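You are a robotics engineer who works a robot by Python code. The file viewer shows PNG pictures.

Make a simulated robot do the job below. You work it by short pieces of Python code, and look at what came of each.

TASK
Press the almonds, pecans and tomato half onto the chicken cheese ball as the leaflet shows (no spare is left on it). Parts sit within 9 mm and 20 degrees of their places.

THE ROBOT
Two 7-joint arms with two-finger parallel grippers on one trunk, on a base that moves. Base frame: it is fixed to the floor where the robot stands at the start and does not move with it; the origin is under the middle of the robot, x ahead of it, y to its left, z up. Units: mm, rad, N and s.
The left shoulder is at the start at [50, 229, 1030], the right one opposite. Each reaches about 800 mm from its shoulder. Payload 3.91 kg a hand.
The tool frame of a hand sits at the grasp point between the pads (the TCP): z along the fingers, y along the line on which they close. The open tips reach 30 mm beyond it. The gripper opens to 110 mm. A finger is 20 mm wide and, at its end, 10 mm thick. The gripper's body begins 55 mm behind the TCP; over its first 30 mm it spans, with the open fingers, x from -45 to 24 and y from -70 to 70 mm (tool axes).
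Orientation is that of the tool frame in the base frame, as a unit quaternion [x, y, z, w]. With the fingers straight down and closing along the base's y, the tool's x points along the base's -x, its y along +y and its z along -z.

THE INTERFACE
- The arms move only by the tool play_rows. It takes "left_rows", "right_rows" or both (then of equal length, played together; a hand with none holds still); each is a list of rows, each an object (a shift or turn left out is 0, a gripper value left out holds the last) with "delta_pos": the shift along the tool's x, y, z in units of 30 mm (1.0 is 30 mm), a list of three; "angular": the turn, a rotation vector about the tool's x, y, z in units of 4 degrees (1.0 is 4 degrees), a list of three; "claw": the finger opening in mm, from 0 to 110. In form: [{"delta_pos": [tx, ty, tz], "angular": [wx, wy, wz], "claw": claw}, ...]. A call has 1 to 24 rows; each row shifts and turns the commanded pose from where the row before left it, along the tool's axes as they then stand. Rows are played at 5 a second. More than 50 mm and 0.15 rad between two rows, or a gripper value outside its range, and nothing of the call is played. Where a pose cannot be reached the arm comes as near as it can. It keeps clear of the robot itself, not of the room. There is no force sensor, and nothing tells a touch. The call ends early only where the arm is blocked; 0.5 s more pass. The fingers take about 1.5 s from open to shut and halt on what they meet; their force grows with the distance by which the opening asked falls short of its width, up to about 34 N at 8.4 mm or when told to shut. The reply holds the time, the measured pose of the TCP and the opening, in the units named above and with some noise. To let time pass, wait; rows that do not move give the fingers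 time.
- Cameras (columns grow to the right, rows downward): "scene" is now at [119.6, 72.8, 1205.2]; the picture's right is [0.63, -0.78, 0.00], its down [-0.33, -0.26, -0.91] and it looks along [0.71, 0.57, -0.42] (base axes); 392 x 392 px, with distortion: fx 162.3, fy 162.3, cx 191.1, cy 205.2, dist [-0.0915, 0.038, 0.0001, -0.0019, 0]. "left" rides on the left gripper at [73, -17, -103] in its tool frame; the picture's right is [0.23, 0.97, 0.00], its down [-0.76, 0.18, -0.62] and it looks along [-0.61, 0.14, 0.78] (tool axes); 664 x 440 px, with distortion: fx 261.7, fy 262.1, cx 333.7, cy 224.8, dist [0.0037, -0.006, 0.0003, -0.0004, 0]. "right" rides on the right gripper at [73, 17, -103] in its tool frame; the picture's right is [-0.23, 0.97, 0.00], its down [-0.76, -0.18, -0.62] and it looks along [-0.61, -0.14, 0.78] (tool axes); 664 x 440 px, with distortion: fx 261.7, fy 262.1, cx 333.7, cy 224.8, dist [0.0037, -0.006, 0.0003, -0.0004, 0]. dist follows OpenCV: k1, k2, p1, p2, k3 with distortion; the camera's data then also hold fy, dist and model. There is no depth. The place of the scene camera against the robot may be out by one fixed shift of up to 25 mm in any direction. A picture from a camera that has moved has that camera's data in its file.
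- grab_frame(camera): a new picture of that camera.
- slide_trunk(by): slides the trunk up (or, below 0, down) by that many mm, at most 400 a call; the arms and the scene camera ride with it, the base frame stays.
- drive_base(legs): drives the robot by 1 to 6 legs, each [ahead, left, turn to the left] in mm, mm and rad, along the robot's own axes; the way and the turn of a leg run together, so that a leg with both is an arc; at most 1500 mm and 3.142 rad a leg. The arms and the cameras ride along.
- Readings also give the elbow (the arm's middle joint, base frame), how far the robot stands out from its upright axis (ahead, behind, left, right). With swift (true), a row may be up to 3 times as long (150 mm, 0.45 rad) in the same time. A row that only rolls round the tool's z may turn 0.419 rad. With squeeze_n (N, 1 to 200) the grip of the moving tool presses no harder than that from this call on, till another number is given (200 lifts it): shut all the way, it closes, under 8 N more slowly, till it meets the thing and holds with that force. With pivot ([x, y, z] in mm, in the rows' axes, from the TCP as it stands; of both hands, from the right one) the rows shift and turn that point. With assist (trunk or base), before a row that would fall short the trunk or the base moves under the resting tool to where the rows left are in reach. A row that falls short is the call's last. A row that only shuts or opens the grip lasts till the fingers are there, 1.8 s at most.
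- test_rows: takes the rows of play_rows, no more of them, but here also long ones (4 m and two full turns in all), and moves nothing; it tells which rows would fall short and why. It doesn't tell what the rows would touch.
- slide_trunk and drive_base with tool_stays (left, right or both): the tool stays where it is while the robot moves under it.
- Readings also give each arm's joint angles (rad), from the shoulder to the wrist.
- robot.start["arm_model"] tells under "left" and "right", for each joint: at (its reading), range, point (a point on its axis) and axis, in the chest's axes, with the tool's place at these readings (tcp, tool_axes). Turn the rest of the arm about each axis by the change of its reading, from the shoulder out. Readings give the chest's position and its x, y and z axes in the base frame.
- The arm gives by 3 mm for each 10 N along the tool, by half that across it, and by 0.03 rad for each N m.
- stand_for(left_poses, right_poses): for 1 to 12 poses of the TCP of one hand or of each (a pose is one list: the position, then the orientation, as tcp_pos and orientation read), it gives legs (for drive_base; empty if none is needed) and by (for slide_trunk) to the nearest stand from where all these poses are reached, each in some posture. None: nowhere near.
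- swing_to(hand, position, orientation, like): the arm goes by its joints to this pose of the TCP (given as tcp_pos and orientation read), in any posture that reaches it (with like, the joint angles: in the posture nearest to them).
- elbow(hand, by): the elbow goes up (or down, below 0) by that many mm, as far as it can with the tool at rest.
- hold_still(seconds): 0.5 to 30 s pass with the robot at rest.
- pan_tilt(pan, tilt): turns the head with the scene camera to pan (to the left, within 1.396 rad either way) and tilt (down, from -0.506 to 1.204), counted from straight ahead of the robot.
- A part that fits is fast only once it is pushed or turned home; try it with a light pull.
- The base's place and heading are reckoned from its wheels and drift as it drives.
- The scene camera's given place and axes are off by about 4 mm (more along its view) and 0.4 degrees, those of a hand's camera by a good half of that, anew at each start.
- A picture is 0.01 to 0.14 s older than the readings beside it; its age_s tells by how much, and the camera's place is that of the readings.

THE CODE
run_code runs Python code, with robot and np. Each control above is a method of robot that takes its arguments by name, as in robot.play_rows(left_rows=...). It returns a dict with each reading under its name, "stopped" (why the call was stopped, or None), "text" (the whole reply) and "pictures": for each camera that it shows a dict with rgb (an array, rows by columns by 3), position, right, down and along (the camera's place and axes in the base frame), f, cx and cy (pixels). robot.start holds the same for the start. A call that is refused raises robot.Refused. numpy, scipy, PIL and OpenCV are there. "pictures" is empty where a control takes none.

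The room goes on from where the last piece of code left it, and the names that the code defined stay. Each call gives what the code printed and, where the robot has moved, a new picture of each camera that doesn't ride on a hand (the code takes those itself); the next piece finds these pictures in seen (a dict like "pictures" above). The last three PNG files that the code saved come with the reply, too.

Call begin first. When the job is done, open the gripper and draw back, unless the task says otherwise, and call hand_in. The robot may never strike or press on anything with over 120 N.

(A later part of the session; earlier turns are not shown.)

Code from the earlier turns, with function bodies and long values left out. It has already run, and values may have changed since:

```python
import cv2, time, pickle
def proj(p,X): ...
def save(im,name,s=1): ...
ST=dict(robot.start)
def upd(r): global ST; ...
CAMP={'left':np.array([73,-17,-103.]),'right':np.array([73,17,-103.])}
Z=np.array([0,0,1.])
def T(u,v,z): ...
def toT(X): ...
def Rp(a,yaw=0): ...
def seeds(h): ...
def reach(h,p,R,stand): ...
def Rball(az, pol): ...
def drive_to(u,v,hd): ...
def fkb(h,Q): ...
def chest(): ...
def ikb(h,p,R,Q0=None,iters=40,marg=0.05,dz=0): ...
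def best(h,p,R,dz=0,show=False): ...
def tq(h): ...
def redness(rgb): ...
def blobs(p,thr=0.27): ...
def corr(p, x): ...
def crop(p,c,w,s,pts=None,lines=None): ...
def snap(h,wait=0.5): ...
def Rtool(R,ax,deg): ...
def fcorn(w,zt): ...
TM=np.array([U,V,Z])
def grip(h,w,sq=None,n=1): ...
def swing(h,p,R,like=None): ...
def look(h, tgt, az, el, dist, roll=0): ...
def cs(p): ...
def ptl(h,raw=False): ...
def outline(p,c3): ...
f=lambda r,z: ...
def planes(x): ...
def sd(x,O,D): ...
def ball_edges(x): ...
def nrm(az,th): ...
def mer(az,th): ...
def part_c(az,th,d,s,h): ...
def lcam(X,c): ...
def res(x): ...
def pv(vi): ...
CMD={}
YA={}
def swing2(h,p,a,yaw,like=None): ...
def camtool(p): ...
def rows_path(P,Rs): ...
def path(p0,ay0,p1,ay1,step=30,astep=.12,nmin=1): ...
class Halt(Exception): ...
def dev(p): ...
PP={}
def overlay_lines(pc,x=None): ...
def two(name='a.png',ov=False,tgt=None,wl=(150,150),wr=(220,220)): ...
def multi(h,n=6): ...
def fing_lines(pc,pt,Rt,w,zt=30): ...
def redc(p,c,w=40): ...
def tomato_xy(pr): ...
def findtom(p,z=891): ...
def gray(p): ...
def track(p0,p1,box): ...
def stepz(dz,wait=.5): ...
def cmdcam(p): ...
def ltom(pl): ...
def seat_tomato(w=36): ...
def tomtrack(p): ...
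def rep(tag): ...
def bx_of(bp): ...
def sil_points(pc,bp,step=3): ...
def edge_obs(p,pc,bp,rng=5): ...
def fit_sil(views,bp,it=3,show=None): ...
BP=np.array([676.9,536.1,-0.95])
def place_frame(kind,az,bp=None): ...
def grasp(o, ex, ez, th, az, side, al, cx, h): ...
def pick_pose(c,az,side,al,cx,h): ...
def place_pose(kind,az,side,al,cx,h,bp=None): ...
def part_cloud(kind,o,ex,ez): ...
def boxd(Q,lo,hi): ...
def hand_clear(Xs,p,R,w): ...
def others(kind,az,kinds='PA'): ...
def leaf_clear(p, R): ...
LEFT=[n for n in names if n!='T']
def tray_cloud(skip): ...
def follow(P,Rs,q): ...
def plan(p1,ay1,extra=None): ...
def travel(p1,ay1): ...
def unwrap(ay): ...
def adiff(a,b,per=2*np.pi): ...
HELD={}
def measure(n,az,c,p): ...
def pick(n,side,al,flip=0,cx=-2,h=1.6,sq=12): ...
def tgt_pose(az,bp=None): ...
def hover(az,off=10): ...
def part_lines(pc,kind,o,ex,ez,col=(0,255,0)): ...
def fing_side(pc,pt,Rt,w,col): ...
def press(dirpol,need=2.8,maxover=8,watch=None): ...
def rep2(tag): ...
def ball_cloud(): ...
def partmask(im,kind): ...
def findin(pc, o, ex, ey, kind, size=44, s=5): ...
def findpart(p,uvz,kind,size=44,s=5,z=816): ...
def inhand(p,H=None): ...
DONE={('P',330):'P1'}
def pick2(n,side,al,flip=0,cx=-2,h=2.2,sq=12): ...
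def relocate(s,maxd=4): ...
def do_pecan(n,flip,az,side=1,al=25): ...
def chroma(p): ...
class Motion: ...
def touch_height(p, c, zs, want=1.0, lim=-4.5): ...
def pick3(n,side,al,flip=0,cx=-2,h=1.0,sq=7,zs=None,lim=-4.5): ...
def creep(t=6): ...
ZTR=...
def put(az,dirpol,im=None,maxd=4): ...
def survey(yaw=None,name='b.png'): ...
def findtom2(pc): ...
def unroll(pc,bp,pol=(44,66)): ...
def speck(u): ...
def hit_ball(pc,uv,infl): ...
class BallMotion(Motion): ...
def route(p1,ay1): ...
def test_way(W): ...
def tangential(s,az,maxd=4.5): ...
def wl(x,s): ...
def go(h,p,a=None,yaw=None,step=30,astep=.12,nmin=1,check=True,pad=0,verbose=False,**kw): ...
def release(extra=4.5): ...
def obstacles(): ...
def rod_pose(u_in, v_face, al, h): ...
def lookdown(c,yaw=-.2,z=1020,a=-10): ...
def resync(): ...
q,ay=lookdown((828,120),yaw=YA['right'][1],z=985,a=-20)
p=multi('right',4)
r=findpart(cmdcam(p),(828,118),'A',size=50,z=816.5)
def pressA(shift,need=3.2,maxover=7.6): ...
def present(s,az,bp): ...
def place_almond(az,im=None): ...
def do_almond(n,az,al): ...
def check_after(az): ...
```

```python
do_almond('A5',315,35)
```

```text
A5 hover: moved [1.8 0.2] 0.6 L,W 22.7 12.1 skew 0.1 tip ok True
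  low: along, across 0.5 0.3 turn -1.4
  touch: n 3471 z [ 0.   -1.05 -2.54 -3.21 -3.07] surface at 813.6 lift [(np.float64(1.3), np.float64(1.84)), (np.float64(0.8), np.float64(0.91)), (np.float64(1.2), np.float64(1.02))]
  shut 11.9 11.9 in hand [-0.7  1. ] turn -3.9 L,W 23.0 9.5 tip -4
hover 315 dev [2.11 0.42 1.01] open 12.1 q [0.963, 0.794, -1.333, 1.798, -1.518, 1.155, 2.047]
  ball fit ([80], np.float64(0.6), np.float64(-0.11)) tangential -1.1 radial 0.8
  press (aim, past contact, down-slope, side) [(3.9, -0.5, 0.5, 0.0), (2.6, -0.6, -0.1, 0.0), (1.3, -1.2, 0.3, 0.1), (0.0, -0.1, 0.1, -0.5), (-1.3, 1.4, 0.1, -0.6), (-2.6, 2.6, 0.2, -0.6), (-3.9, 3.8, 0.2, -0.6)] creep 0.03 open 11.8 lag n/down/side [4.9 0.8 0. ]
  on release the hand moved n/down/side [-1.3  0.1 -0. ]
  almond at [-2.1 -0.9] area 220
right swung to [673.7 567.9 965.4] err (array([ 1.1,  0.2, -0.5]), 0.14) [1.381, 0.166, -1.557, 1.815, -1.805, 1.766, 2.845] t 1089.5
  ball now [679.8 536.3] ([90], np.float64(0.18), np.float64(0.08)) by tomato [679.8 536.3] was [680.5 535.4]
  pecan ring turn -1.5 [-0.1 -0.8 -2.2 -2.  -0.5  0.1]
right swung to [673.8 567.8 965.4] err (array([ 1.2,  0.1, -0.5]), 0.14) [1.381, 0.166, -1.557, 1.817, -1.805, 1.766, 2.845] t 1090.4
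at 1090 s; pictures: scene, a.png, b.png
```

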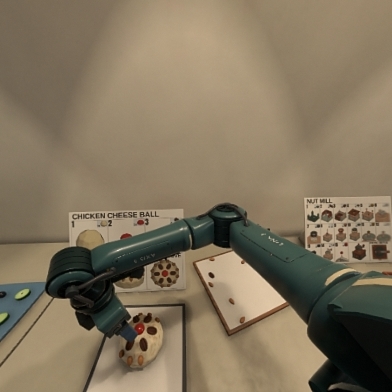

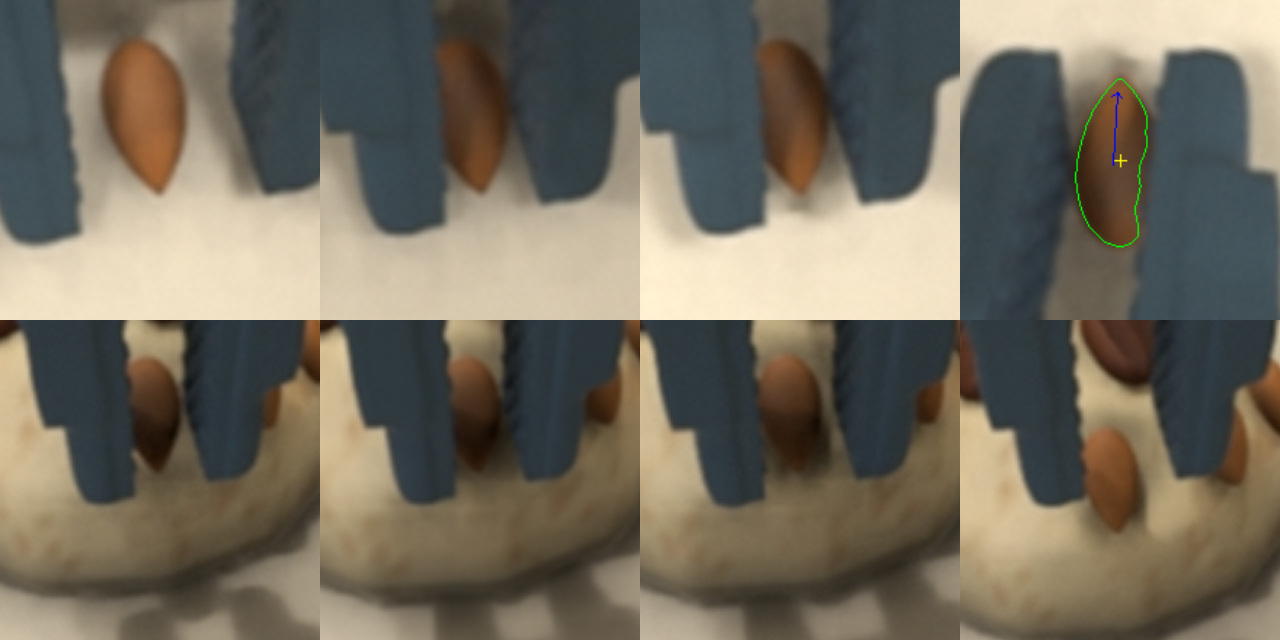

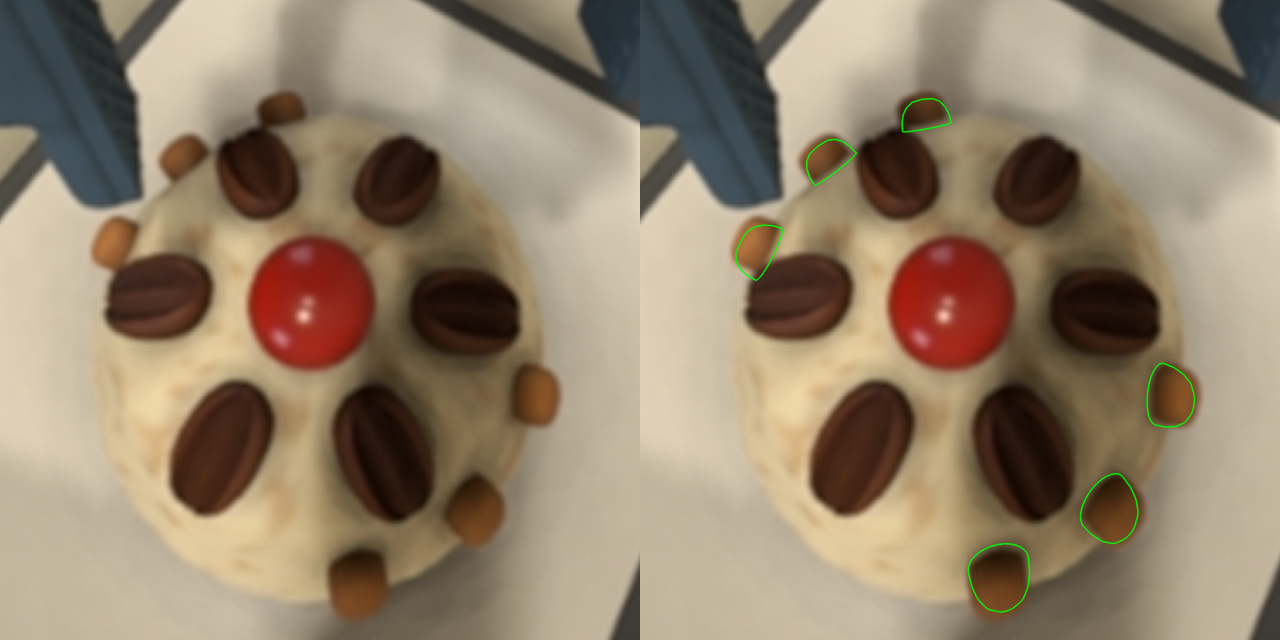

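```python
print(BP);do_almond('A9',105,42)
```

```text
[679.797 536.32   -1.82 ]
A9 hover: moved [-0.4 -2.3] 2.2 L,W 22.2 11.9 skew 0.12 tip ok True
  low: along, across -0.0 0.9 turn 1.3
  touch: n 2140 z [ 0.   -0.95 -2.32 -2.21] surface at 814.5 lift [(np.float64(2.1), np.float64(1.89)), (np.float64(1.6), np.float64(0.47)), (np.float64(2.5), np.float64(1.9)), (np.float64(1.9), np.float64(0.88)), (np.float64(2.4), np.float64(1.78)), (np.float64(2.0), np.float64(1.74))]
  shut 11.5 11.5 in hand [0.1 0.9] turn -5.9 L,W 22.1 8.7 tip -6
hover 105 dev [-0.17  1.33 -0.9 ] open 11.5 q [1.365, -0.211, -1.836, 1.241, -1.656, 1.747, 0.096]
  ball fit ([40], np.float64(0.38), np.float64(0.85)) tangential -0.2 radial -1.8
  press (aim, past contact, down-slope, side) [(3.9, 0.2, -0.4, 0.1), (2.6, 0.4, 0.1, 0.4), (1.3, 1.5, 0.2, 0.4), (0.0, 2.8, 0.2, 0.4), (-1.3, 4.0, 0.3, 0.4)] creep 0.03 open 11.1 lag n/down/side [2.9 0.8 0.8]
  on release the hand moved n/down/side [-3.3 -0.1 -0.9]
  almond at [-0.2  1. ] area 232
right swung to [669.6 504.8 965.3] err (array([-0.4,  0.5, -0.6]), 0.29) [1.405, 0.572, -1.585, 2.173, -1.782, 1.396, 0.202] t 1145.6
  ball now [678.9 534.7] ([78], np.float64(0.35), np.float64(-0.12)) by tomato [679.2 534.7] was [679.8 536.3]
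  pecan ring turn 0.3 [ 0.2 -0.3  0.1  0.5  0.2  0.3]
right swung to [669.7 505.  965.3] err (array([-0.4,  0.7, -0.6]), 0.29) [1.405, 0.572, -1.585, 2.171, -1.784, 1.396, 0.202] t 1146.5
at 1147 s; pictures: scene, a.png, b.png
```

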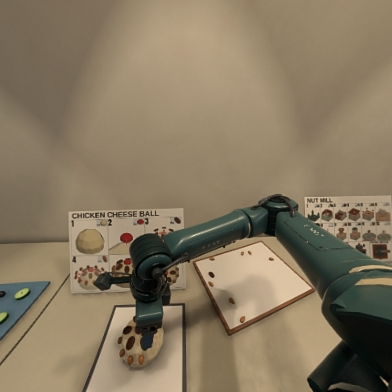

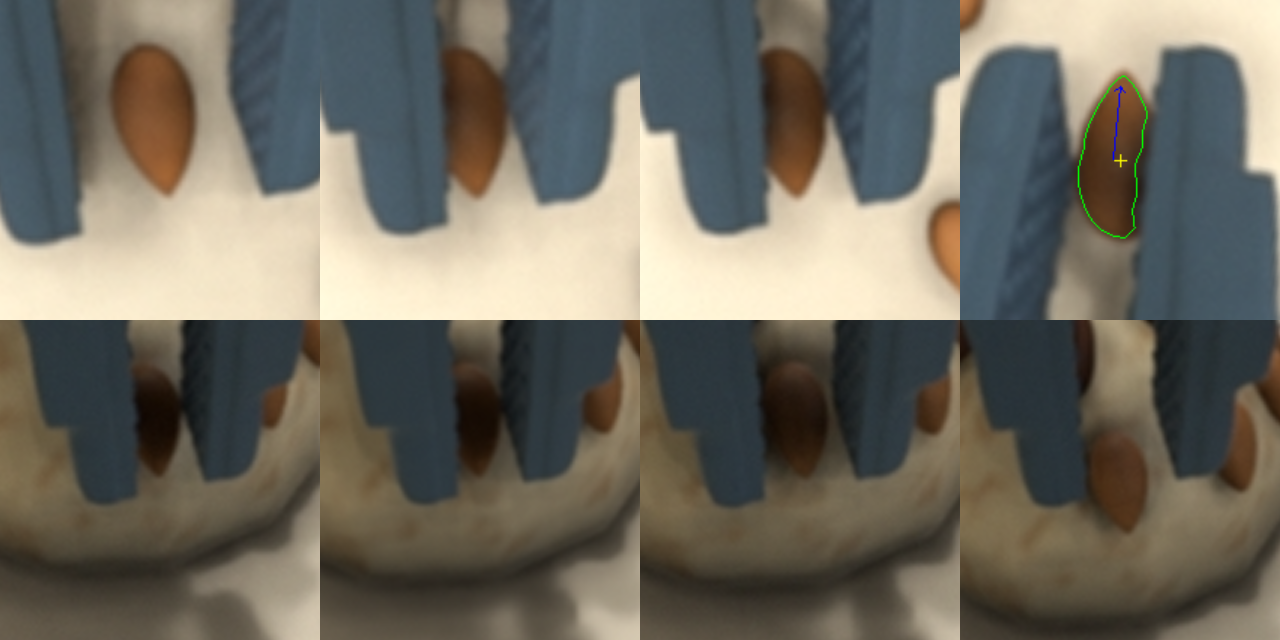

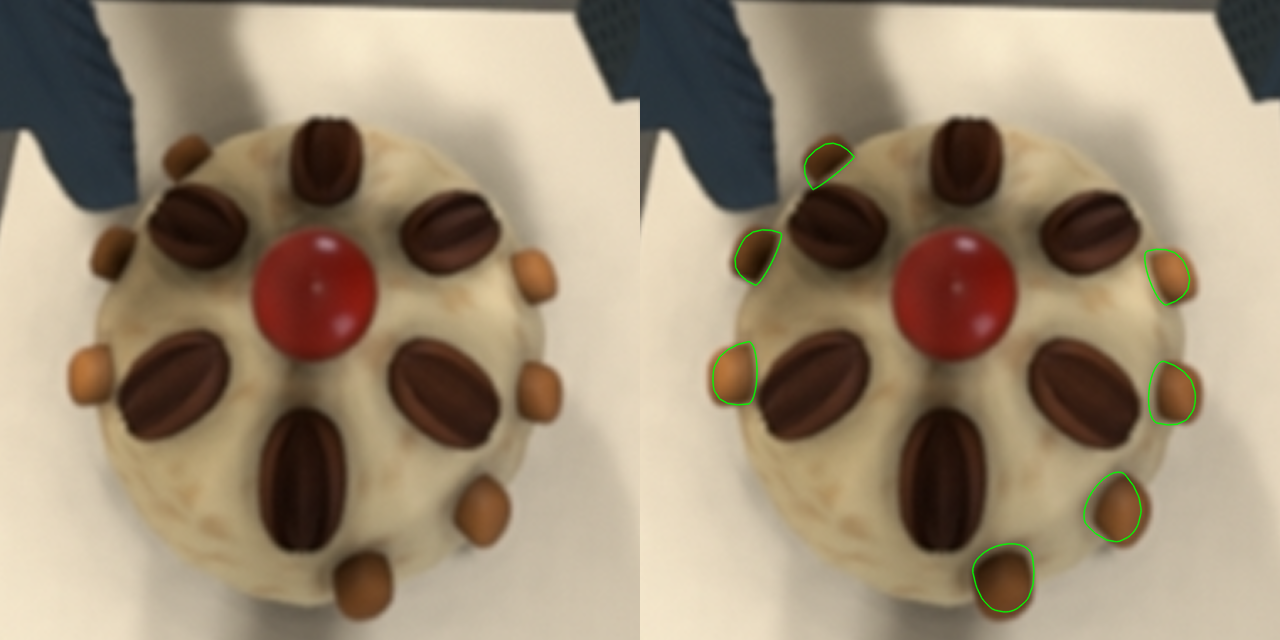

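```python
def route(p1,ay1,dy=0):
    p0=CMD['right'][0];t0=toT(p0);t1=toT(p1);z=ZTR;a0,y0=YA['right']
    def up(t,a,y):
        tip=t+toT(Rp(a,y)[:,2])*30;return T(tip[0],tip[1],max(t[2],z)),float(np.clip(a,-12,12))
    w0,b0=up(t0,a0,y0);w1,b1=up(t1,*ay1)
    if t0[2]>z-30: w0=T(t0[0],t0[1],max(t0[2],z));b0=a0
    W=[w0]+([T(745,330,z+10)] if (t0[1]-380)*(t1[1]-380)<0 else [])+[w1]
    d=np.r_[0,np.cumsum([np.linalg.norm(b-a) for a,b in zip(W[:-1],W[1:])])];d=d/d[-1] if d[-1]>1e-6 else np.linspace(0,1,len(d))
    return [(w,(b0+(b1-b0)*s,y0+(ay1[1]+dy-y0)*s)) for w,s in zip(W,d)]+[(np.array(p1),ay1)]
def plan(p1,ay1):
    for dys in((0,),(.4,-.4),(.8,-.8)):
        res_=[]
        for dy in dys:
            for k in(-2,-1,0,1):
                ay=(ay1[0],(ay1[1]+np.pi)%(2*np.pi)-np.pi+2*np.pi*k)
                if not -6.8<ay[1]<2.8: continue
                W=route(p1,ay,dy);P_,Rs=[],[];p0,ay0=CMD['right'][0],YA['right']
                for w,a in W:
                    a_,b_=path(p0,ay0,w,a,60,.25);P_+=a_[1:];Rs+=b_[1:];p0,ay0=w,a
                q,m=follow(P_,Rs,ST['right_joint angles'])
                if q is None or m<.08: continue
                res_.append((3-abs(q[6]),W,min(leaf_clear(p,R) for p,R in zip(P_,Rs)),q))
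        if res_: return max(res_,key=lambda r:r[0])
    raise Halt('no route')
for az,al in((285,35),(285,42),(255,42),(255,48),(225,42),(225,48),(75,42),(45,42)):
    p_,ay=place_pose('A',az,1,al,-2.5,1.3);ez=place_frame('A',az)[2]
    try:
        m,W,lc,q=plan(p_+10*ez+25*Z,ay);ay=W[-1][1];u_=ez-Rp(*ay)[:,2];u_/=np.linalg.norm(u_)
        print(az,al,round(lc),'yaw',round(W[-2][1][1],2),round(ay[1],2),q.round(2),test_way(W+[(p_+10*ez,ay),(p_-4*ez,ay),(p_+14*u_,ay),(p_+14*u_+12*Z,ay),W[-2]]))
    except Halt as e: print(az,al,e)
```

```text
285 35 154 yaw -4.08 -4.48 [ 0.96  1.   -1.41  2.22 -1.92  0.92  2.9 ] (16, 'every row is in reach')
285 42 no route
255 42 191 yaw 1.28 1.28 [ 1.32  0.82 -1.89  2.43 -2.43  1.1  -2.21] (13, 'every row is in reach')
255 48 188 yaw 1.28 1.28 [ 1.37  0.75 -1.87  2.39 -2.27  1.17 -2.24] (13, 'every row is in reach')
225 42 195 yaw 0.75 0.75 [ 1.41  0.42 -2.02  2.44 -2.51  1.47 -1.32] (12, 'every row is in reach')
225 48 195 yaw 0.75 0.75 [ 1.43  0.43 -1.96  2.4  -2.34  1.42 -1.4 ] (12, 'every row is in reach')
75 42 125 yaw -1.86 -1.86 [ 1.38 -0.14 -1.73  1.07 -1.52  1.79  0.37] (9, 'every row is in reach')
45 42 54 yaw -2.39 -2.39 [ 1.34  0.02 -1.63  1.07 -1.45  1.75  0.72] (10, 'every row is in reach')
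at 1147 s; pictures: scene
```

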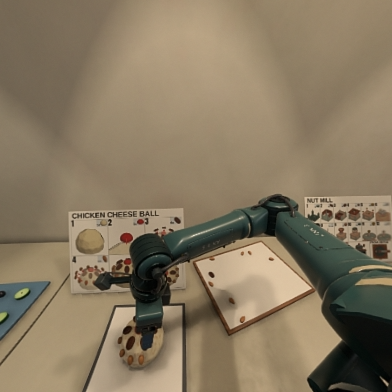

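```python
def check_after(az):
    a0,y0=YA['right'];tip=CMD['right'][0]+CMD['right'][1][:,2]*30;t=toT(tip);q7=ST['right_joint angles'][6]
    dy=np.sign(q7)*.45 if abs(q7)>2.0 else 0
    go('right',T(t[0],t[1],ZTR),np.clip(a0,0,10),y0+dy,step=25);grip('right',80);y0=y0+2.5*dy
    R=Rp(-10,y0);f=np.array([np.cos(y0),np.sin(y0)]);q=T(BP[0]-25*f[0],BP[1]-25*f[1],1080)-R@CAMP['right']
    go('right',q,-10,y0,step=30);resync();upd(robot.hold_still(seconds=.5));p=multi('right',3);pc=cs(cmdcam(p))
    r=fit_sil([(p,pc)],BP);r=fit_sil([(p,pc)],r[0]);tx=findtom2(pc)+(0,.85)
    print('  ball now',r[0][:2].round(1),r[1:],'by tomato',tx.round(1),'was',BP[:2].round(1))
    if np.linalg.norm(tx-BP[:2])>6: fit_sil([(p,pc)],BP,show='b.png');raise Halt('ball fit')
    BP[:2]=(r[0][:2]+tx)/2 if r[1][0]>25 and np.linalg.norm(r[0][:2]-tx)<2.5 else tx;offs=[]
    for a in range(30,360,60):
        o,ex,ez,th,_=place_frame('P',a)
        r=findin(pc,o+3.5*ez,ex,np.cross(ez,ex),'P',size=38)
        if r and 330<r['area']<540: offs.append(r['c'][1])
    tw=np.degrees(np.mean(offs)/33.4) if offs else 0;print('  pecan ring turn',round(tw,1),np.round(offs,1))
    if len(offs)>=4 and abs(tw+.3)>1.0: BP[2]+=(tw+.3)*.7
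    L=[]
    for (k,a) in DONE:
        if k=='A': L+=part_lines(pc,k,*place_frame(k,a)[:3])
    return np.hstack([crop(p,proj(pc,T(BP[0],BP[1],860)),(190,190),640/190,None,l)[:640,:640][::-1,::-1] for l in (None,L)])
BP[2]=-1.6
do_almond('A1',285,34)
```

```text
A1 hover: moved [0.  0.8] 0.6 L,W 22.3 12.3 skew 0.15 tip ok True
  low: along, across 0.3 0.1 turn 1.2
  touch: n 3109 z [ 0.    0.01 -1.35 -1.3  -1.24] surface at 815.5 lift [(np.float64(3.1), np.float64(3.11)), (np.float64(1.3), np.float64(0.46)), (np.float64(2.2), np.float64(1.53))]
  shut 11.7 11.7 in hand [1.3 0.9] turn -3.6 L,W 22.2 10.0 tip -4
hover 285 dev [-0.62  0.97 -0.66] open 11.8 q [0.918, 1.002, -1.454, 2.176, -1.957, 0.838, 2.864]
  ball fit ([60], np.float64(0.56), np.float64(0.26)) tangential 0.6 radial -0.0
  press (aim, past contact, down-slope, side) [(3.9, -0.5, 0.4, 0.2), (2.6, 0.3, 0.2, -0.5), (1.3, -0.5, 0.4, 0.1), (0.0, 0.8, 0.4, 0.1), (-1.3, 2.0, 0.4, 0.1), (-2.6, 3.3, 0.4, 0.1)] creep -0.01 open 11.8 lag n/down/side [2.4 0.1 0.2]
  on release the hand moved n/down/side [-1.6  0.1 -0.5]
  almond at [-0.5  0.9] area 217
right swung to [655.5 558.6 964.5] err (array([ 0.9,  1.5, -1.4]), 0.12) [1.461, 0.199, -1.641, 1.969, -1.826, 1.658, 2.386] t 1201.7
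  ball now [678.9 536.1] ([85], np.float64(0.35), np.float64(0.08)) by tomato [679.3 536. ] was [679.  534.7]
  pecan ring turn -0.2 [ 0.4  0.8 -0.3 -1.9 -0.   0.4]
right swung to [655.5 558.2 964.6] err (array([ 1. ,  1.1, -1.3]), 0.12) [1.461, 0.201, -1.641, 1.97, -1.826, 1.658, 2.388] t 1202.5
at 1203 s; pictures: scene, a.png, b.png
```

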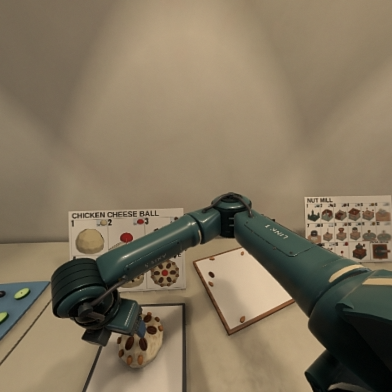

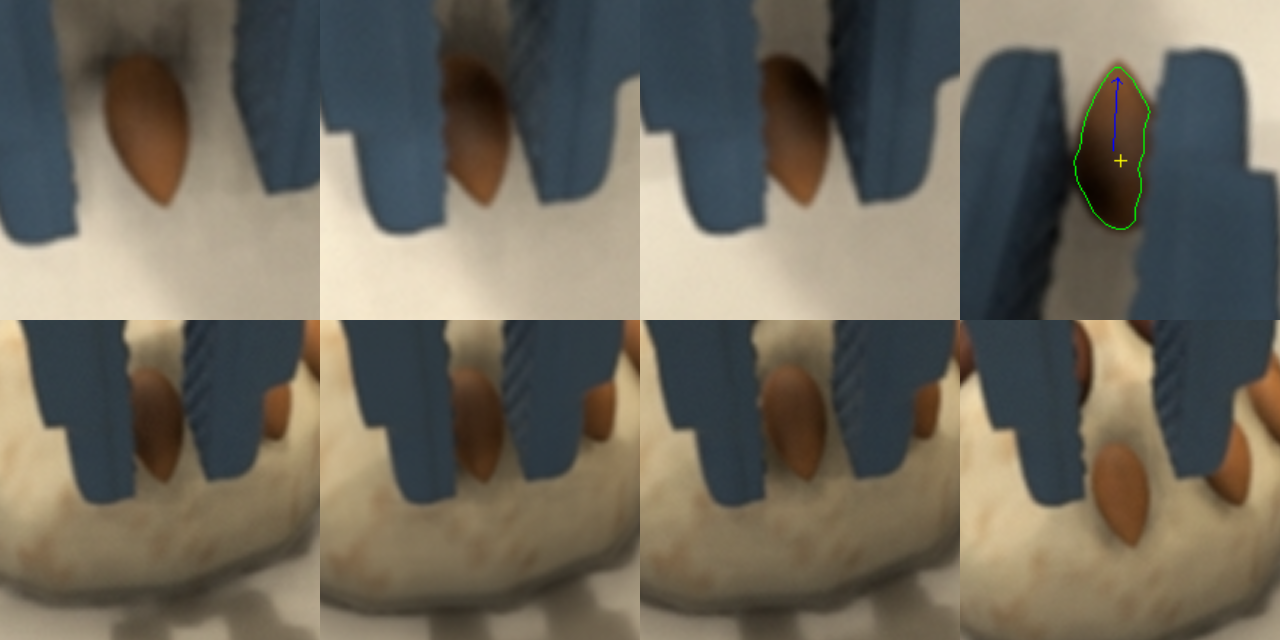

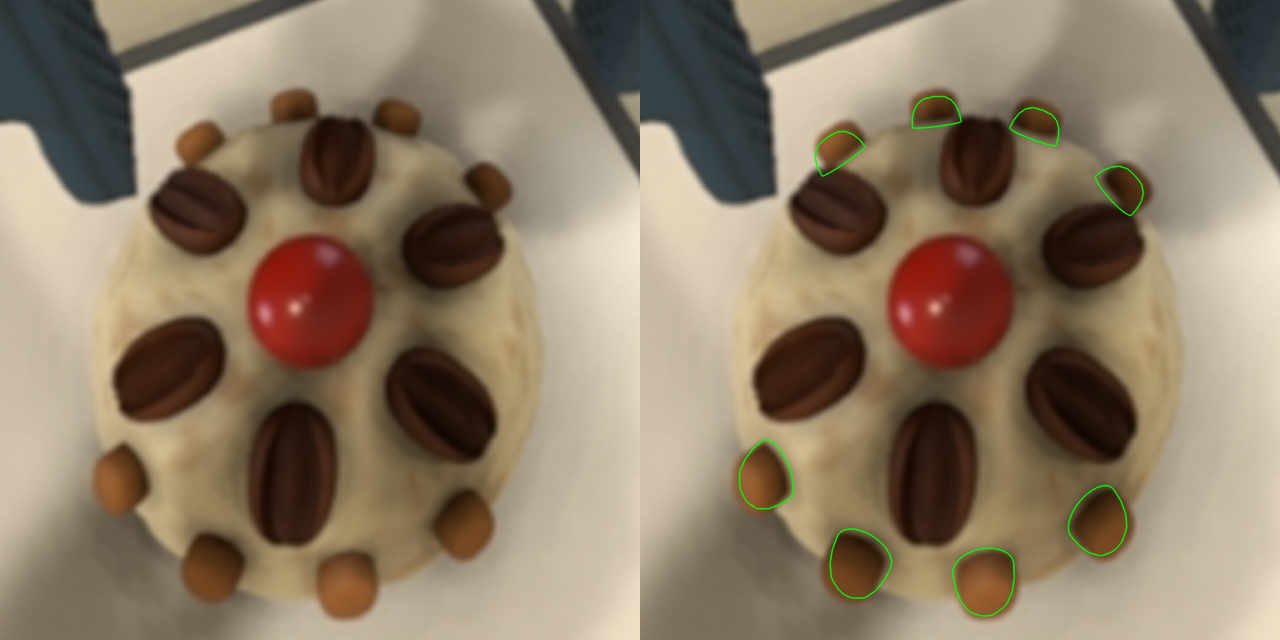

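```python
do_almond('A10',75,42)
```

```text
A10 hover: moved [-0.3 -3. ] 2.2 L,W 22.6 12.5 skew 0.14 tip ok True
  low: along, across -0.6 -0.6 turn -1.0
  touch: n 2960 z [ 0.   -1.02 -2.6  -2.48 -2.16] surface at 814.5 lift [(np.float64(2.2), np.float64(1.58))]
  shut 12.5 12.5 in hand [-0.7  0.9] turn -5.1 L,W 22.8 9.6 tip -5
hover 75 dev [0.41 0.17 0.16] open 12.5 q [1.34, -0.159, -1.775, 1.031, -1.534, 1.737, 0.342]
  ball fit ([60], np.float64(0.52), np.float64(0.44)) tangential -0.8 radial -0.0
  press (aim, past contact, down-slope, side) [(3.9, -0.1, 0.6, -0.3), (2.6, 0.2, 0.2, -0.7), (1.3, 0.3, 0.8, -0.9), (0.0, 1.7, 0.8, -0.9), (-1.3, 3.0, 0.9, -0.8), (-2.6, 4.3, 0.9, -0.8)] creep 0.0 open 11.9 lag n/down/side [ 2.5 -0.5  0.7]
  on release the hand moved n/down/side [-1.8 -0.2 -0.4]
  almond at [-1.2 -0. ] area 225
right swung to [655.1 514.2 966.6] err (array([0.2, 1.3, 0.7]), 0.17) [1.494, 0.496, -1.646, 2.22, -1.824, 1.405, 0.864] t 1250.4
  ball now [678.1 534.4] ([66], np.float64(0.18), np.float64(-0.09)) by tomato [677.9 534.7] was [679.1 536. ]
  pecan ring turn 0.2 [ 0.3 -0.3  0.1  0.2  0.1  0.2]
right swung to [654.8 514.3 966.5] err (array([-0.1,  1.3,  0.6]), 0.17) [1.484, 0.496, -1.641, 2.218, -1.831, 1.412, 0.862] t 1251.7
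at 1252 s; pictures: scene, a.png, b.png
```

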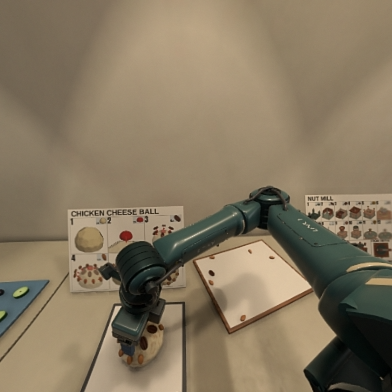

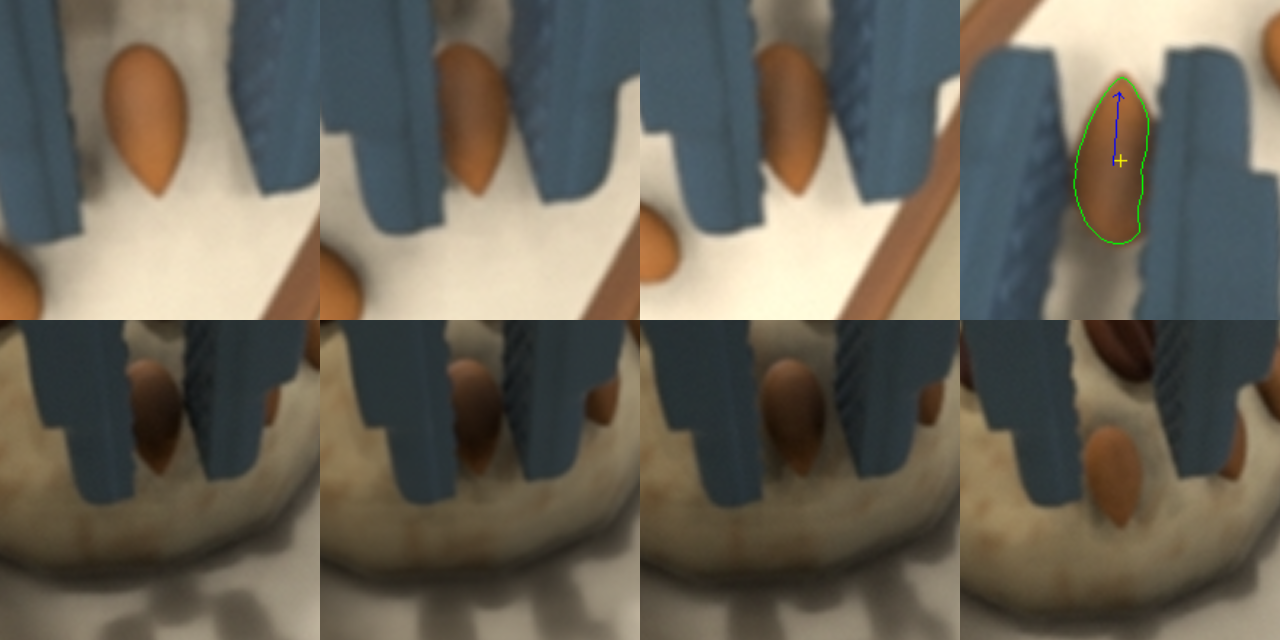

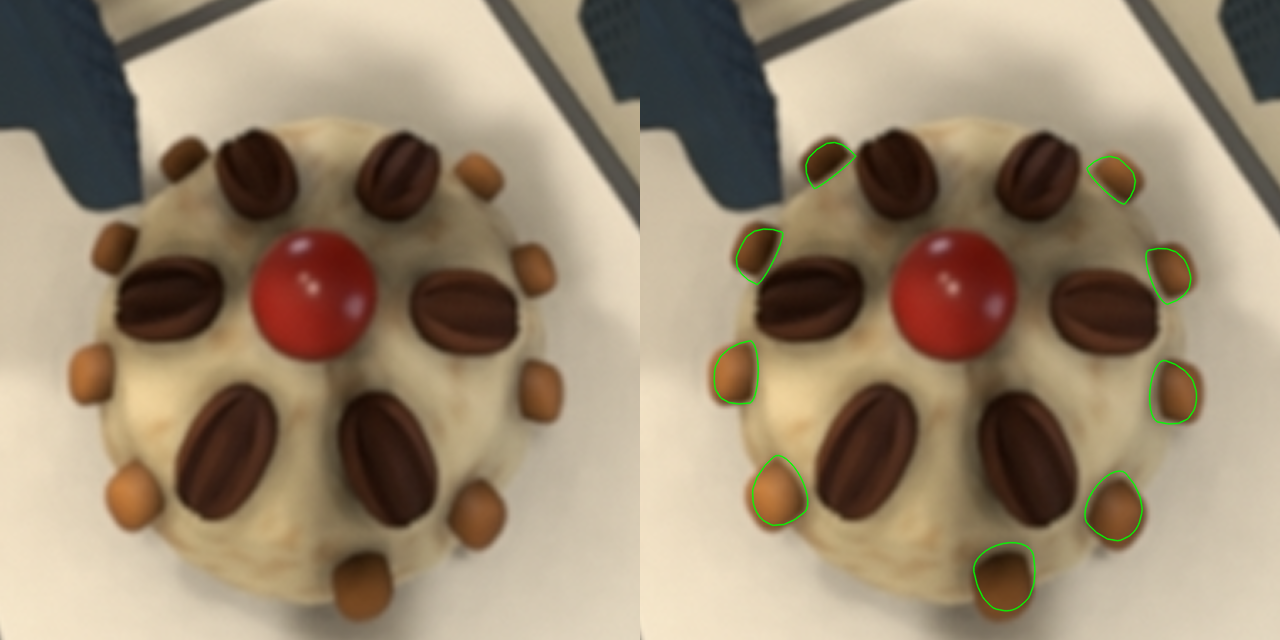

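```python
do_almond('A13',255,46)
```

```text
A13 hover: moved [ 1.7 -0.2] 5.4 L,W 22.2 11.8 skew 0.12 tip ok True
  low: along, across 0.0 1.2 turn -1.5
  touch: n 2535 z [ 0.   -1.55 -2.57 -3.46 -3.37] surface at 813.3 lift [(np.float64(1.0), np.float64(0.03)), (np.float64(2.3), np.float64(1.53))]
  shut 12.2 12.2 in hand [0.  0.6] turn -2.3 L,W 23.2 9.7 tip 178
hover 255 dev [-1.34  1.46 -1.01] open 12.2 q [1.223, 0.782, -1.847, 2.365, -2.416, 1.141, -2.265]
  ball fit ([38], np.float64(0.79), np.float64(-1.01)) tangential 0.6 radial 3.2
  press (aim, past contact, down-slope, side) [(3.9, 0.5, 0.3, -0.1), (2.6, 0.8, -0.0, -0.3), (1.3, 0.5, 0.0, -0.6), (0.0, 1.9, -0.0, -0.5), (-1.3, 3.2, -0.0, -0.4), (-2.6, 4.4, 0.0, -0.4)] creep -0.02 open 11.6 lag n/down/side [3.3 0.2 0.3]
  on release the hand moved n/down/side [-1.5 -0.4  0.6]
  almond at [-0.9 -0.1] area 225
right swung to [708.7 521.6 967. ] err (array([-0.4, -0.8,  1.1]), 0.29) [1.375, 0.452, -1.511, 1.834, -1.574, 1.58, -1.518] t 1303.4
  ball now [677.8 534.9] ([63], np.float64(0.33), np.float64(-0.07)) by tomato [677.8 534.9] was [678.  534.6]
  pecan ring turn -0.6 [-1.5 -0.   0.3 -0. ]
right swung to [709.6 522.5 965.6] err (array([ 0.2,  0.3, -0.3]), 0.29) [1.374, 0.452, -1.513, 1.834, -1.576, 1.578, -1.52] t 1304.3
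at 1304 s; pictures: scene, a.png, b.png
```

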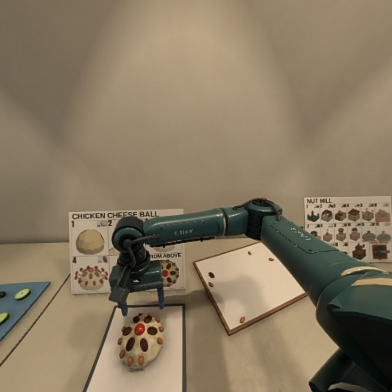

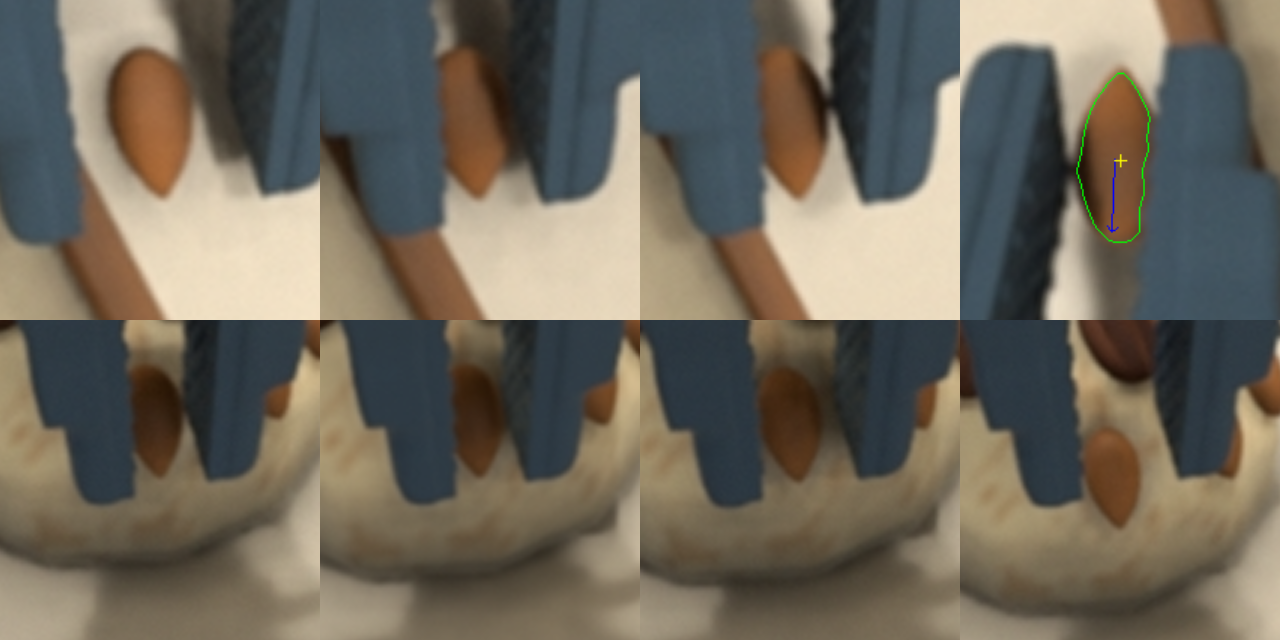

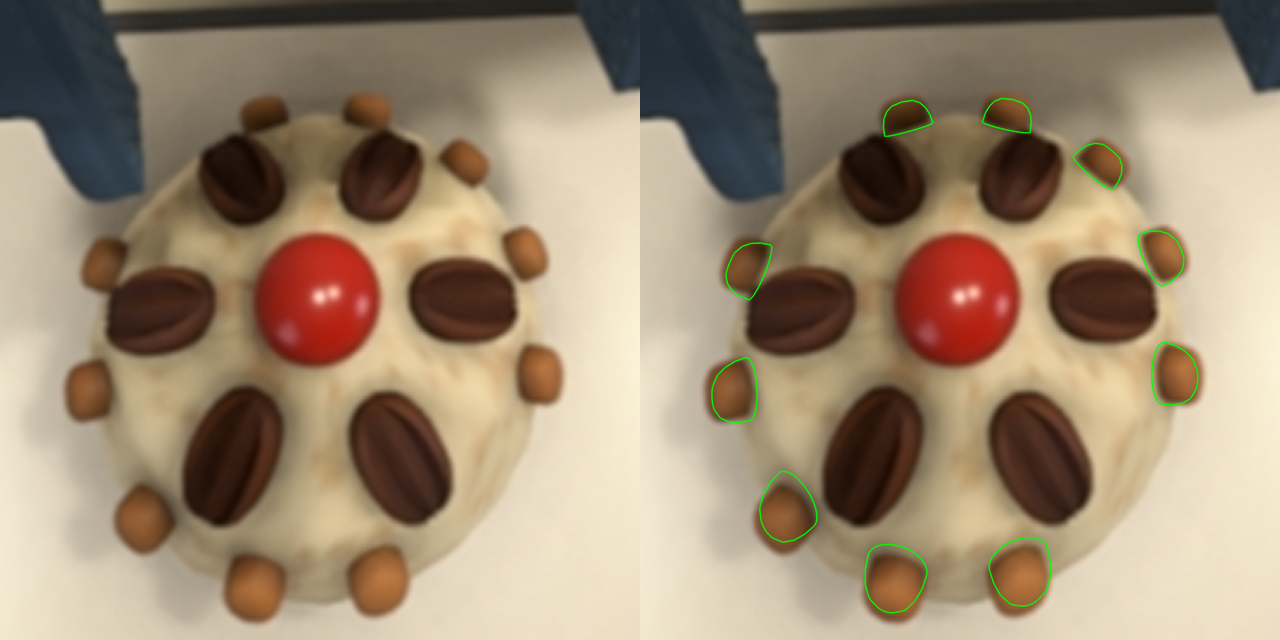

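```python
def neighbours(s,az,name='c.png'):
    pc=cs(cmdcam(s));out=[];ims=[]
    for a in (az-30,az+30):
        o,ex,ez,th,_=place_frame('A',a%360);ey=np.cross(ez,ex);r=findin(pc,o+3.5*ez,ex,ey,'A',size=32)
        if r: print('  neighbour',a,r['c'].round(1),'W',round(r['W'],1),'area',round(r['area']));out.append(r);ims.append(r['im'])
    return out
def high_hover(az,off=32):
    p,ay=tgt_pose(az);o,ex,ez,th,a=place_frame('A',az)
    travel(p+18*ez+off*Z,ay);upd(robot.hold_still(seconds=.5));return multi('right',3)
im=pick3('A4',1,42,0,cx=-2.5,h=1.35,sq=6)
sh=high_hover(45,45);neighbours(sh,45);print(fit_sil([(sh,cs(cmdcam(sh)))],BP),BP,dev(sh))
L=[]
for a in (15,45,75): L+=part_lines(cs(cmdcam(sh)),'A',*place_frame('A',a)[:3])
save(crop(sh,(337,150),(220,200),4,None,L)[::-1,::-1].copy(),'b.png')
```

```text
A4 hover: moved [ 2.2 -1.8] -2.5 L,W 22.4 12.1 skew 0.1 tip ok True
  low: along, across 0.2 0.0 turn -0.1
  touch: n 2401 z [ 0.   -1.03 -2.06 -1.81] surface at 814.9 lift [(np.float64(2.5), np.float64(1.55))]
  shut 12.2 12.2 in hand [0.2 0.9] turn -4.0 L,W 22.8 9.4 tip -4
  neighbour 15 [-0.2  0. ] W 15.8 area 297
  neighbour 75 [ 1.  -0.8] W 16.1 area 301
(array([678.079, 534.978,  -1.6  ]), [56], np.float64(0.35), np.float64(0.14)) [677.787 534.868  -1.6  ] (array([ 1.7 , -0.33, -0.03]), array([ 0.03,  0.08, -0.03]))
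at 1333 s; pictures: scene, a.png, b.png
```

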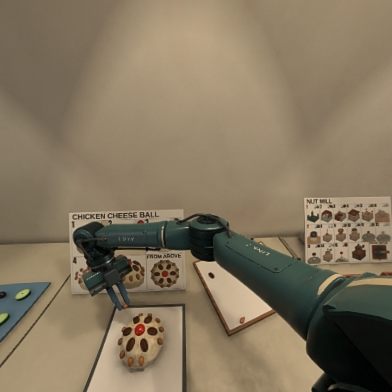

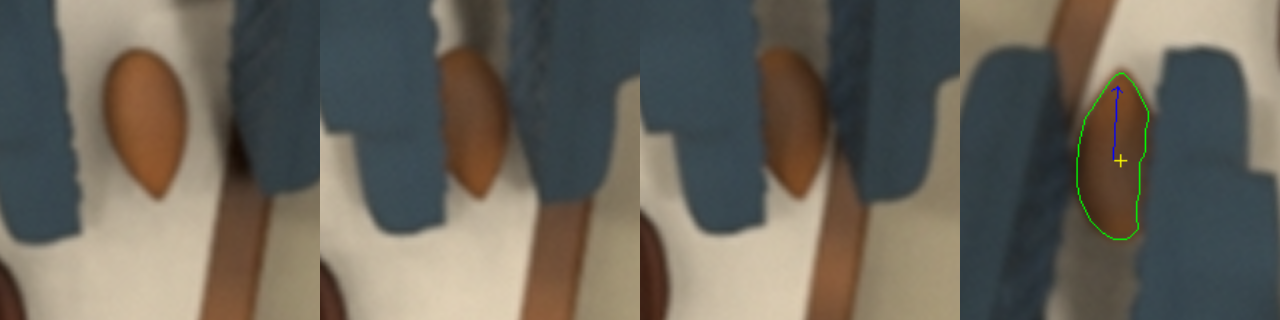

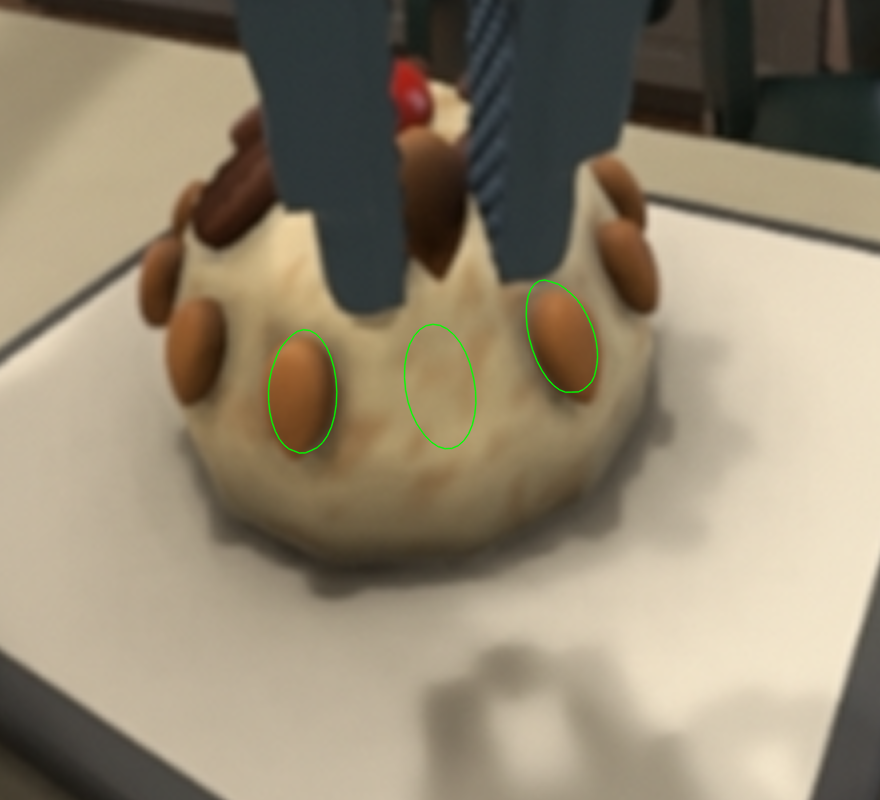

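```python
r=place_almond(45,im)
print(r)
```

```text
hover 45 dev [ 1.2   1.45 -0.01] open 12.2 q [1.285, 0.007, -1.63, 1.03, -1.501, 1.723, 0.693]
  ball fit ([66], np.float64(0.41), np.float64(0.6)) tangential -0.1 radial -0.1
  press (aim, past contact, down-slope, side) [(3.9, -0.4, 0.4, -0.1), (2.6, -0.5, -0.1, -0.1), (1.3, -0.1, -0.6, -0.0), (0.0, 1.1, -0.6, -0.0), (-1.3, 2.3, -0.6, 0.0), (-2.6, 3.6, -0.6, 0.0)] creep 0.05 open 11.7 lag n/down/side [ 3.6 -0.8  1. ]
  on release the hand moved n/down/side [-1.8  0.2  0.3]
  almond at [-1.  -0.2] area 248
right swung to [646.  527.1 965.5] err (array([ 0.9,  0.1, -0.4]), 0.22) [1.431, 0.379, -1.632, 2.185, -1.913, 1.531, 1.461] t 1352.8
  ball now [677.5 534.3] ([63], np.float64(0.26), np.float64(0.01)) by tomato [677.3 534.5] was [677.8 534.9]
  pecan ring turn 0.3 [ 0.5 -0.3  0.   0.3  0.5]
right swung to [646.  527.1 965.9] err (array([0.9, 0.1, 0. ]), 0.22) [1.414, 0.379, -1.62, 2.185, -1.923, 1.546, 1.456] t 1354.0
None
at 1354 s; pictures: scene, a.png, b.png
```

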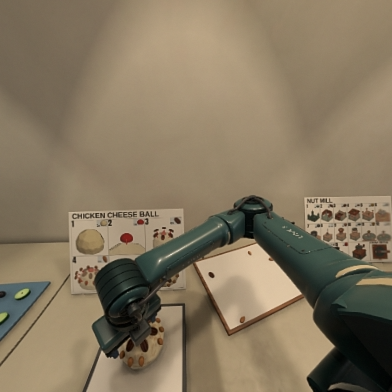

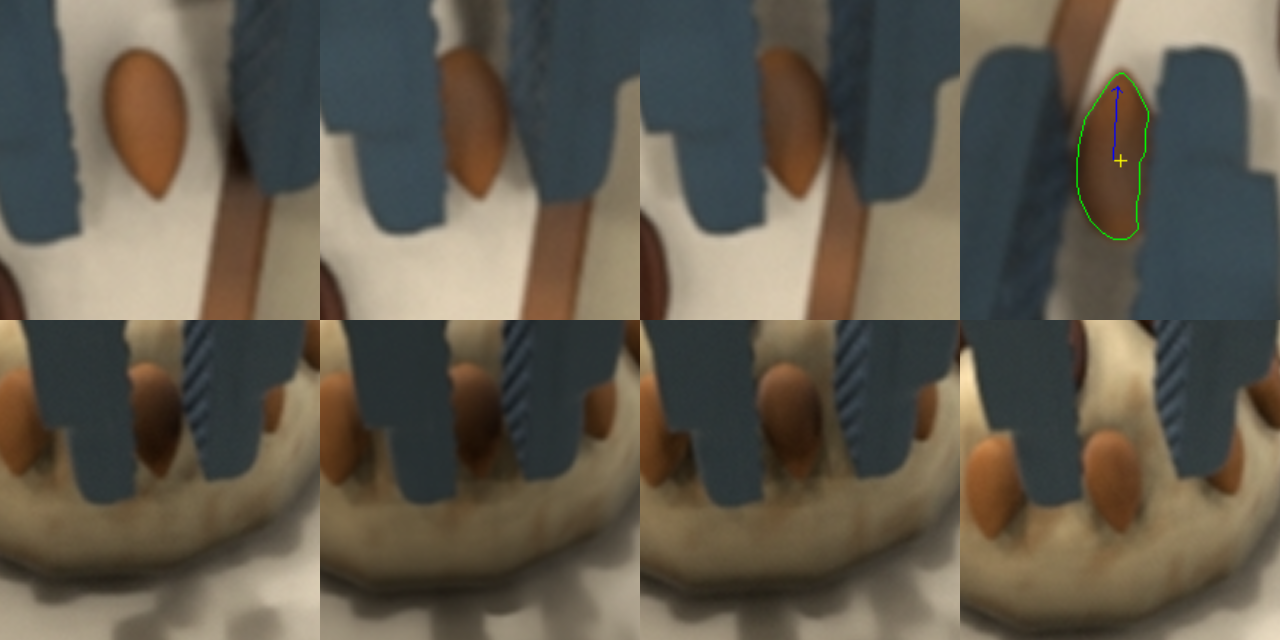

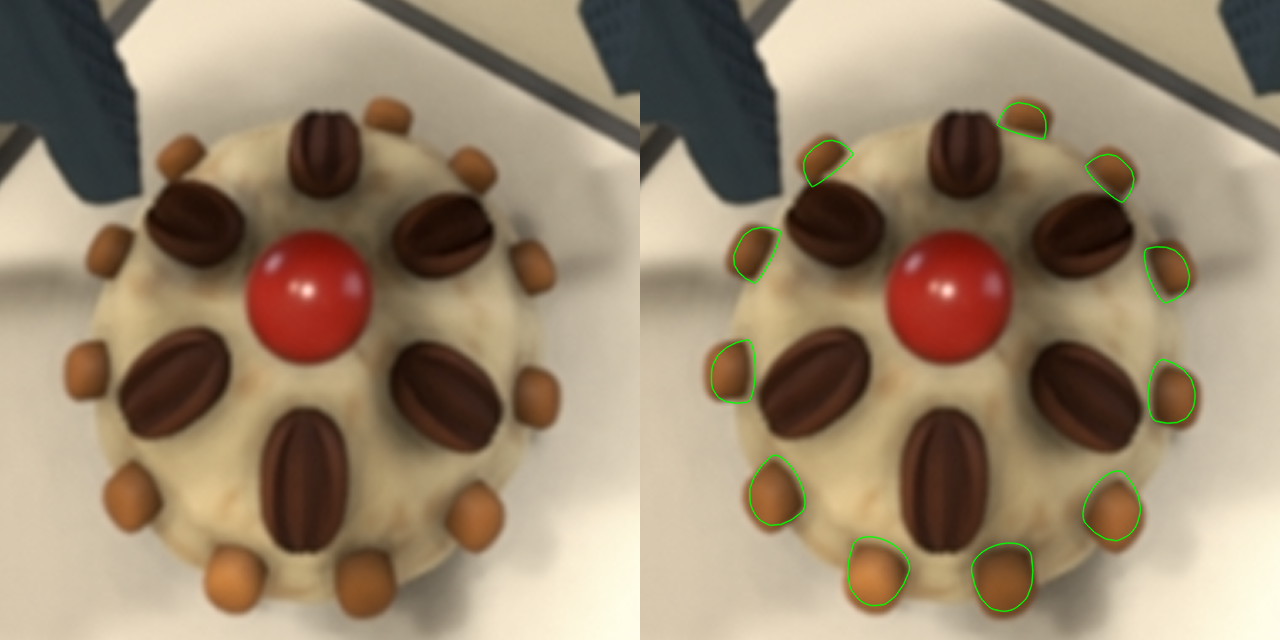

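```python
im=pick3('A12',1,48,0,cx=-2.5,h=1.35,sq=6)
sh=high_hover(225,45)
print(neighbours(sh,225))
```

```text
A12 hover: moved [-2.4  0.4] 1.8 L,W 22.1 11.8 skew 0.11 tip ok True
  low: along, across 0.4 1.0 turn 0.7
  touch: n 2938 z [ 0.   -1.43 -3.27 -3.22 -3.16] surface at 813.5 lift [(np.float64(1.2), np.float64(1.16))]
  shut 12.1 12.1 in hand [0.4 0.8] turn -3.6 L,W 22.8 9.8 tip -4
  neighbour 195 [-1.2 -1.6] W 14.0 area 260
  neighbour 255 [0.5 0.7] W 15.2 area 256
[{'c': array([-1.223, -1.622]), 'az': np.float64(-0.19707034655997602), 'L': np.float64(24.632593460023806), 'W': np.float64(14.00313776538491), 'area': 260.0, 'skew': np.float64(0.08421164356172388), 'im': array([[[114, 103,  82],
        [114, 103,  82],
        [114, 103,  82],
        ...,
        [115, 104,  83],
        [114, 104,  83],
        [114, 104,  83]],

       [[114, 103,  82],
        [114, 103,  81],
        [114, 103,  82],
        ...,
        [115, 105,  84],
        [115, 105,  84],
        [115, 105,  84]],

       [[114, 103,  81],
        [114, 103,  81],
        [114, 103,  81],
        ...,
        [116, 105,  84],
        [115, 105,  84],
        [115, 105,  84]],

       ...,

       [[ 42,  48,  51],
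        [ 41,  47,  50],
        [ 41,  47,  51],
        ...,
        [146, 128, 101],
        [145, 126,  99],
        [144, 124,  97]],

       [[ 42,  49,  53],
        [ 41,  49,  53],
        [ 40,  48,  53],
        ...,
        [147, 129, 101],
        [146, 127, 100],
        [145, 125,  98]],

       [[ 40,  49,  54],
        [ 39,  48,  54],
        [ 39,  48,  54],
        ...,
        [147, 130, 102],
        [146, 128, 100],
        [145, 126,  99]]], shape=(160, 160, 3), dtype=uint8)}, {'c': array([0.516, 0.722]), 'az': np.float64(0.20627100049561728), 'L': np.float64(22.143308346739474), 'W': np.float64(15.191671394790157), 'area': 255.6, 'skew': np.float64(0.12377871521611389), 'im': array([[[167, 153, 130],
        [166, 152, 129],
        [164, 151, 127],
        ...,
        [131, 117,  91],
        [131, 117,  91],
        [130, 117,  90]],

       [[167, 153, 130],
        [166, 152, 128],
        [164, 150, 127],
        ...,
        [132, 118,  91],
        [131, 118,  91],
        [131, 118,  91]],

       [[167, 153, 129],
        [166, 151, 128],
        [164, 150, 126],
        ...,
        [133, 119,  92],
        [132, 118,  92],
        [132, 118,  91]],

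       ...,

       [[126,  93,  60],
        [131, 100,  67],
        [138, 108,  75],
        ...,
        [195, 175, 137],
        [194, 175, 137],
        [194, 175, 137]],

       [[128,  95,  63],
        [134, 103,  70],
        [140, 110,  77],
        ...,
        [195, 176, 138],
        [195, 176, 138],
        [195, 176, 138]],

       [[131,  98,  65],
        [136, 105,  72],
        [143, 114,  81],
        ...,
        [196, 177, 139],
        [196, 177, 139],
        [196, 177, 139]]], shape=(160, 160, 3), dtype=uint8)}]
at 1391 s; pictures: scene, a.png
```

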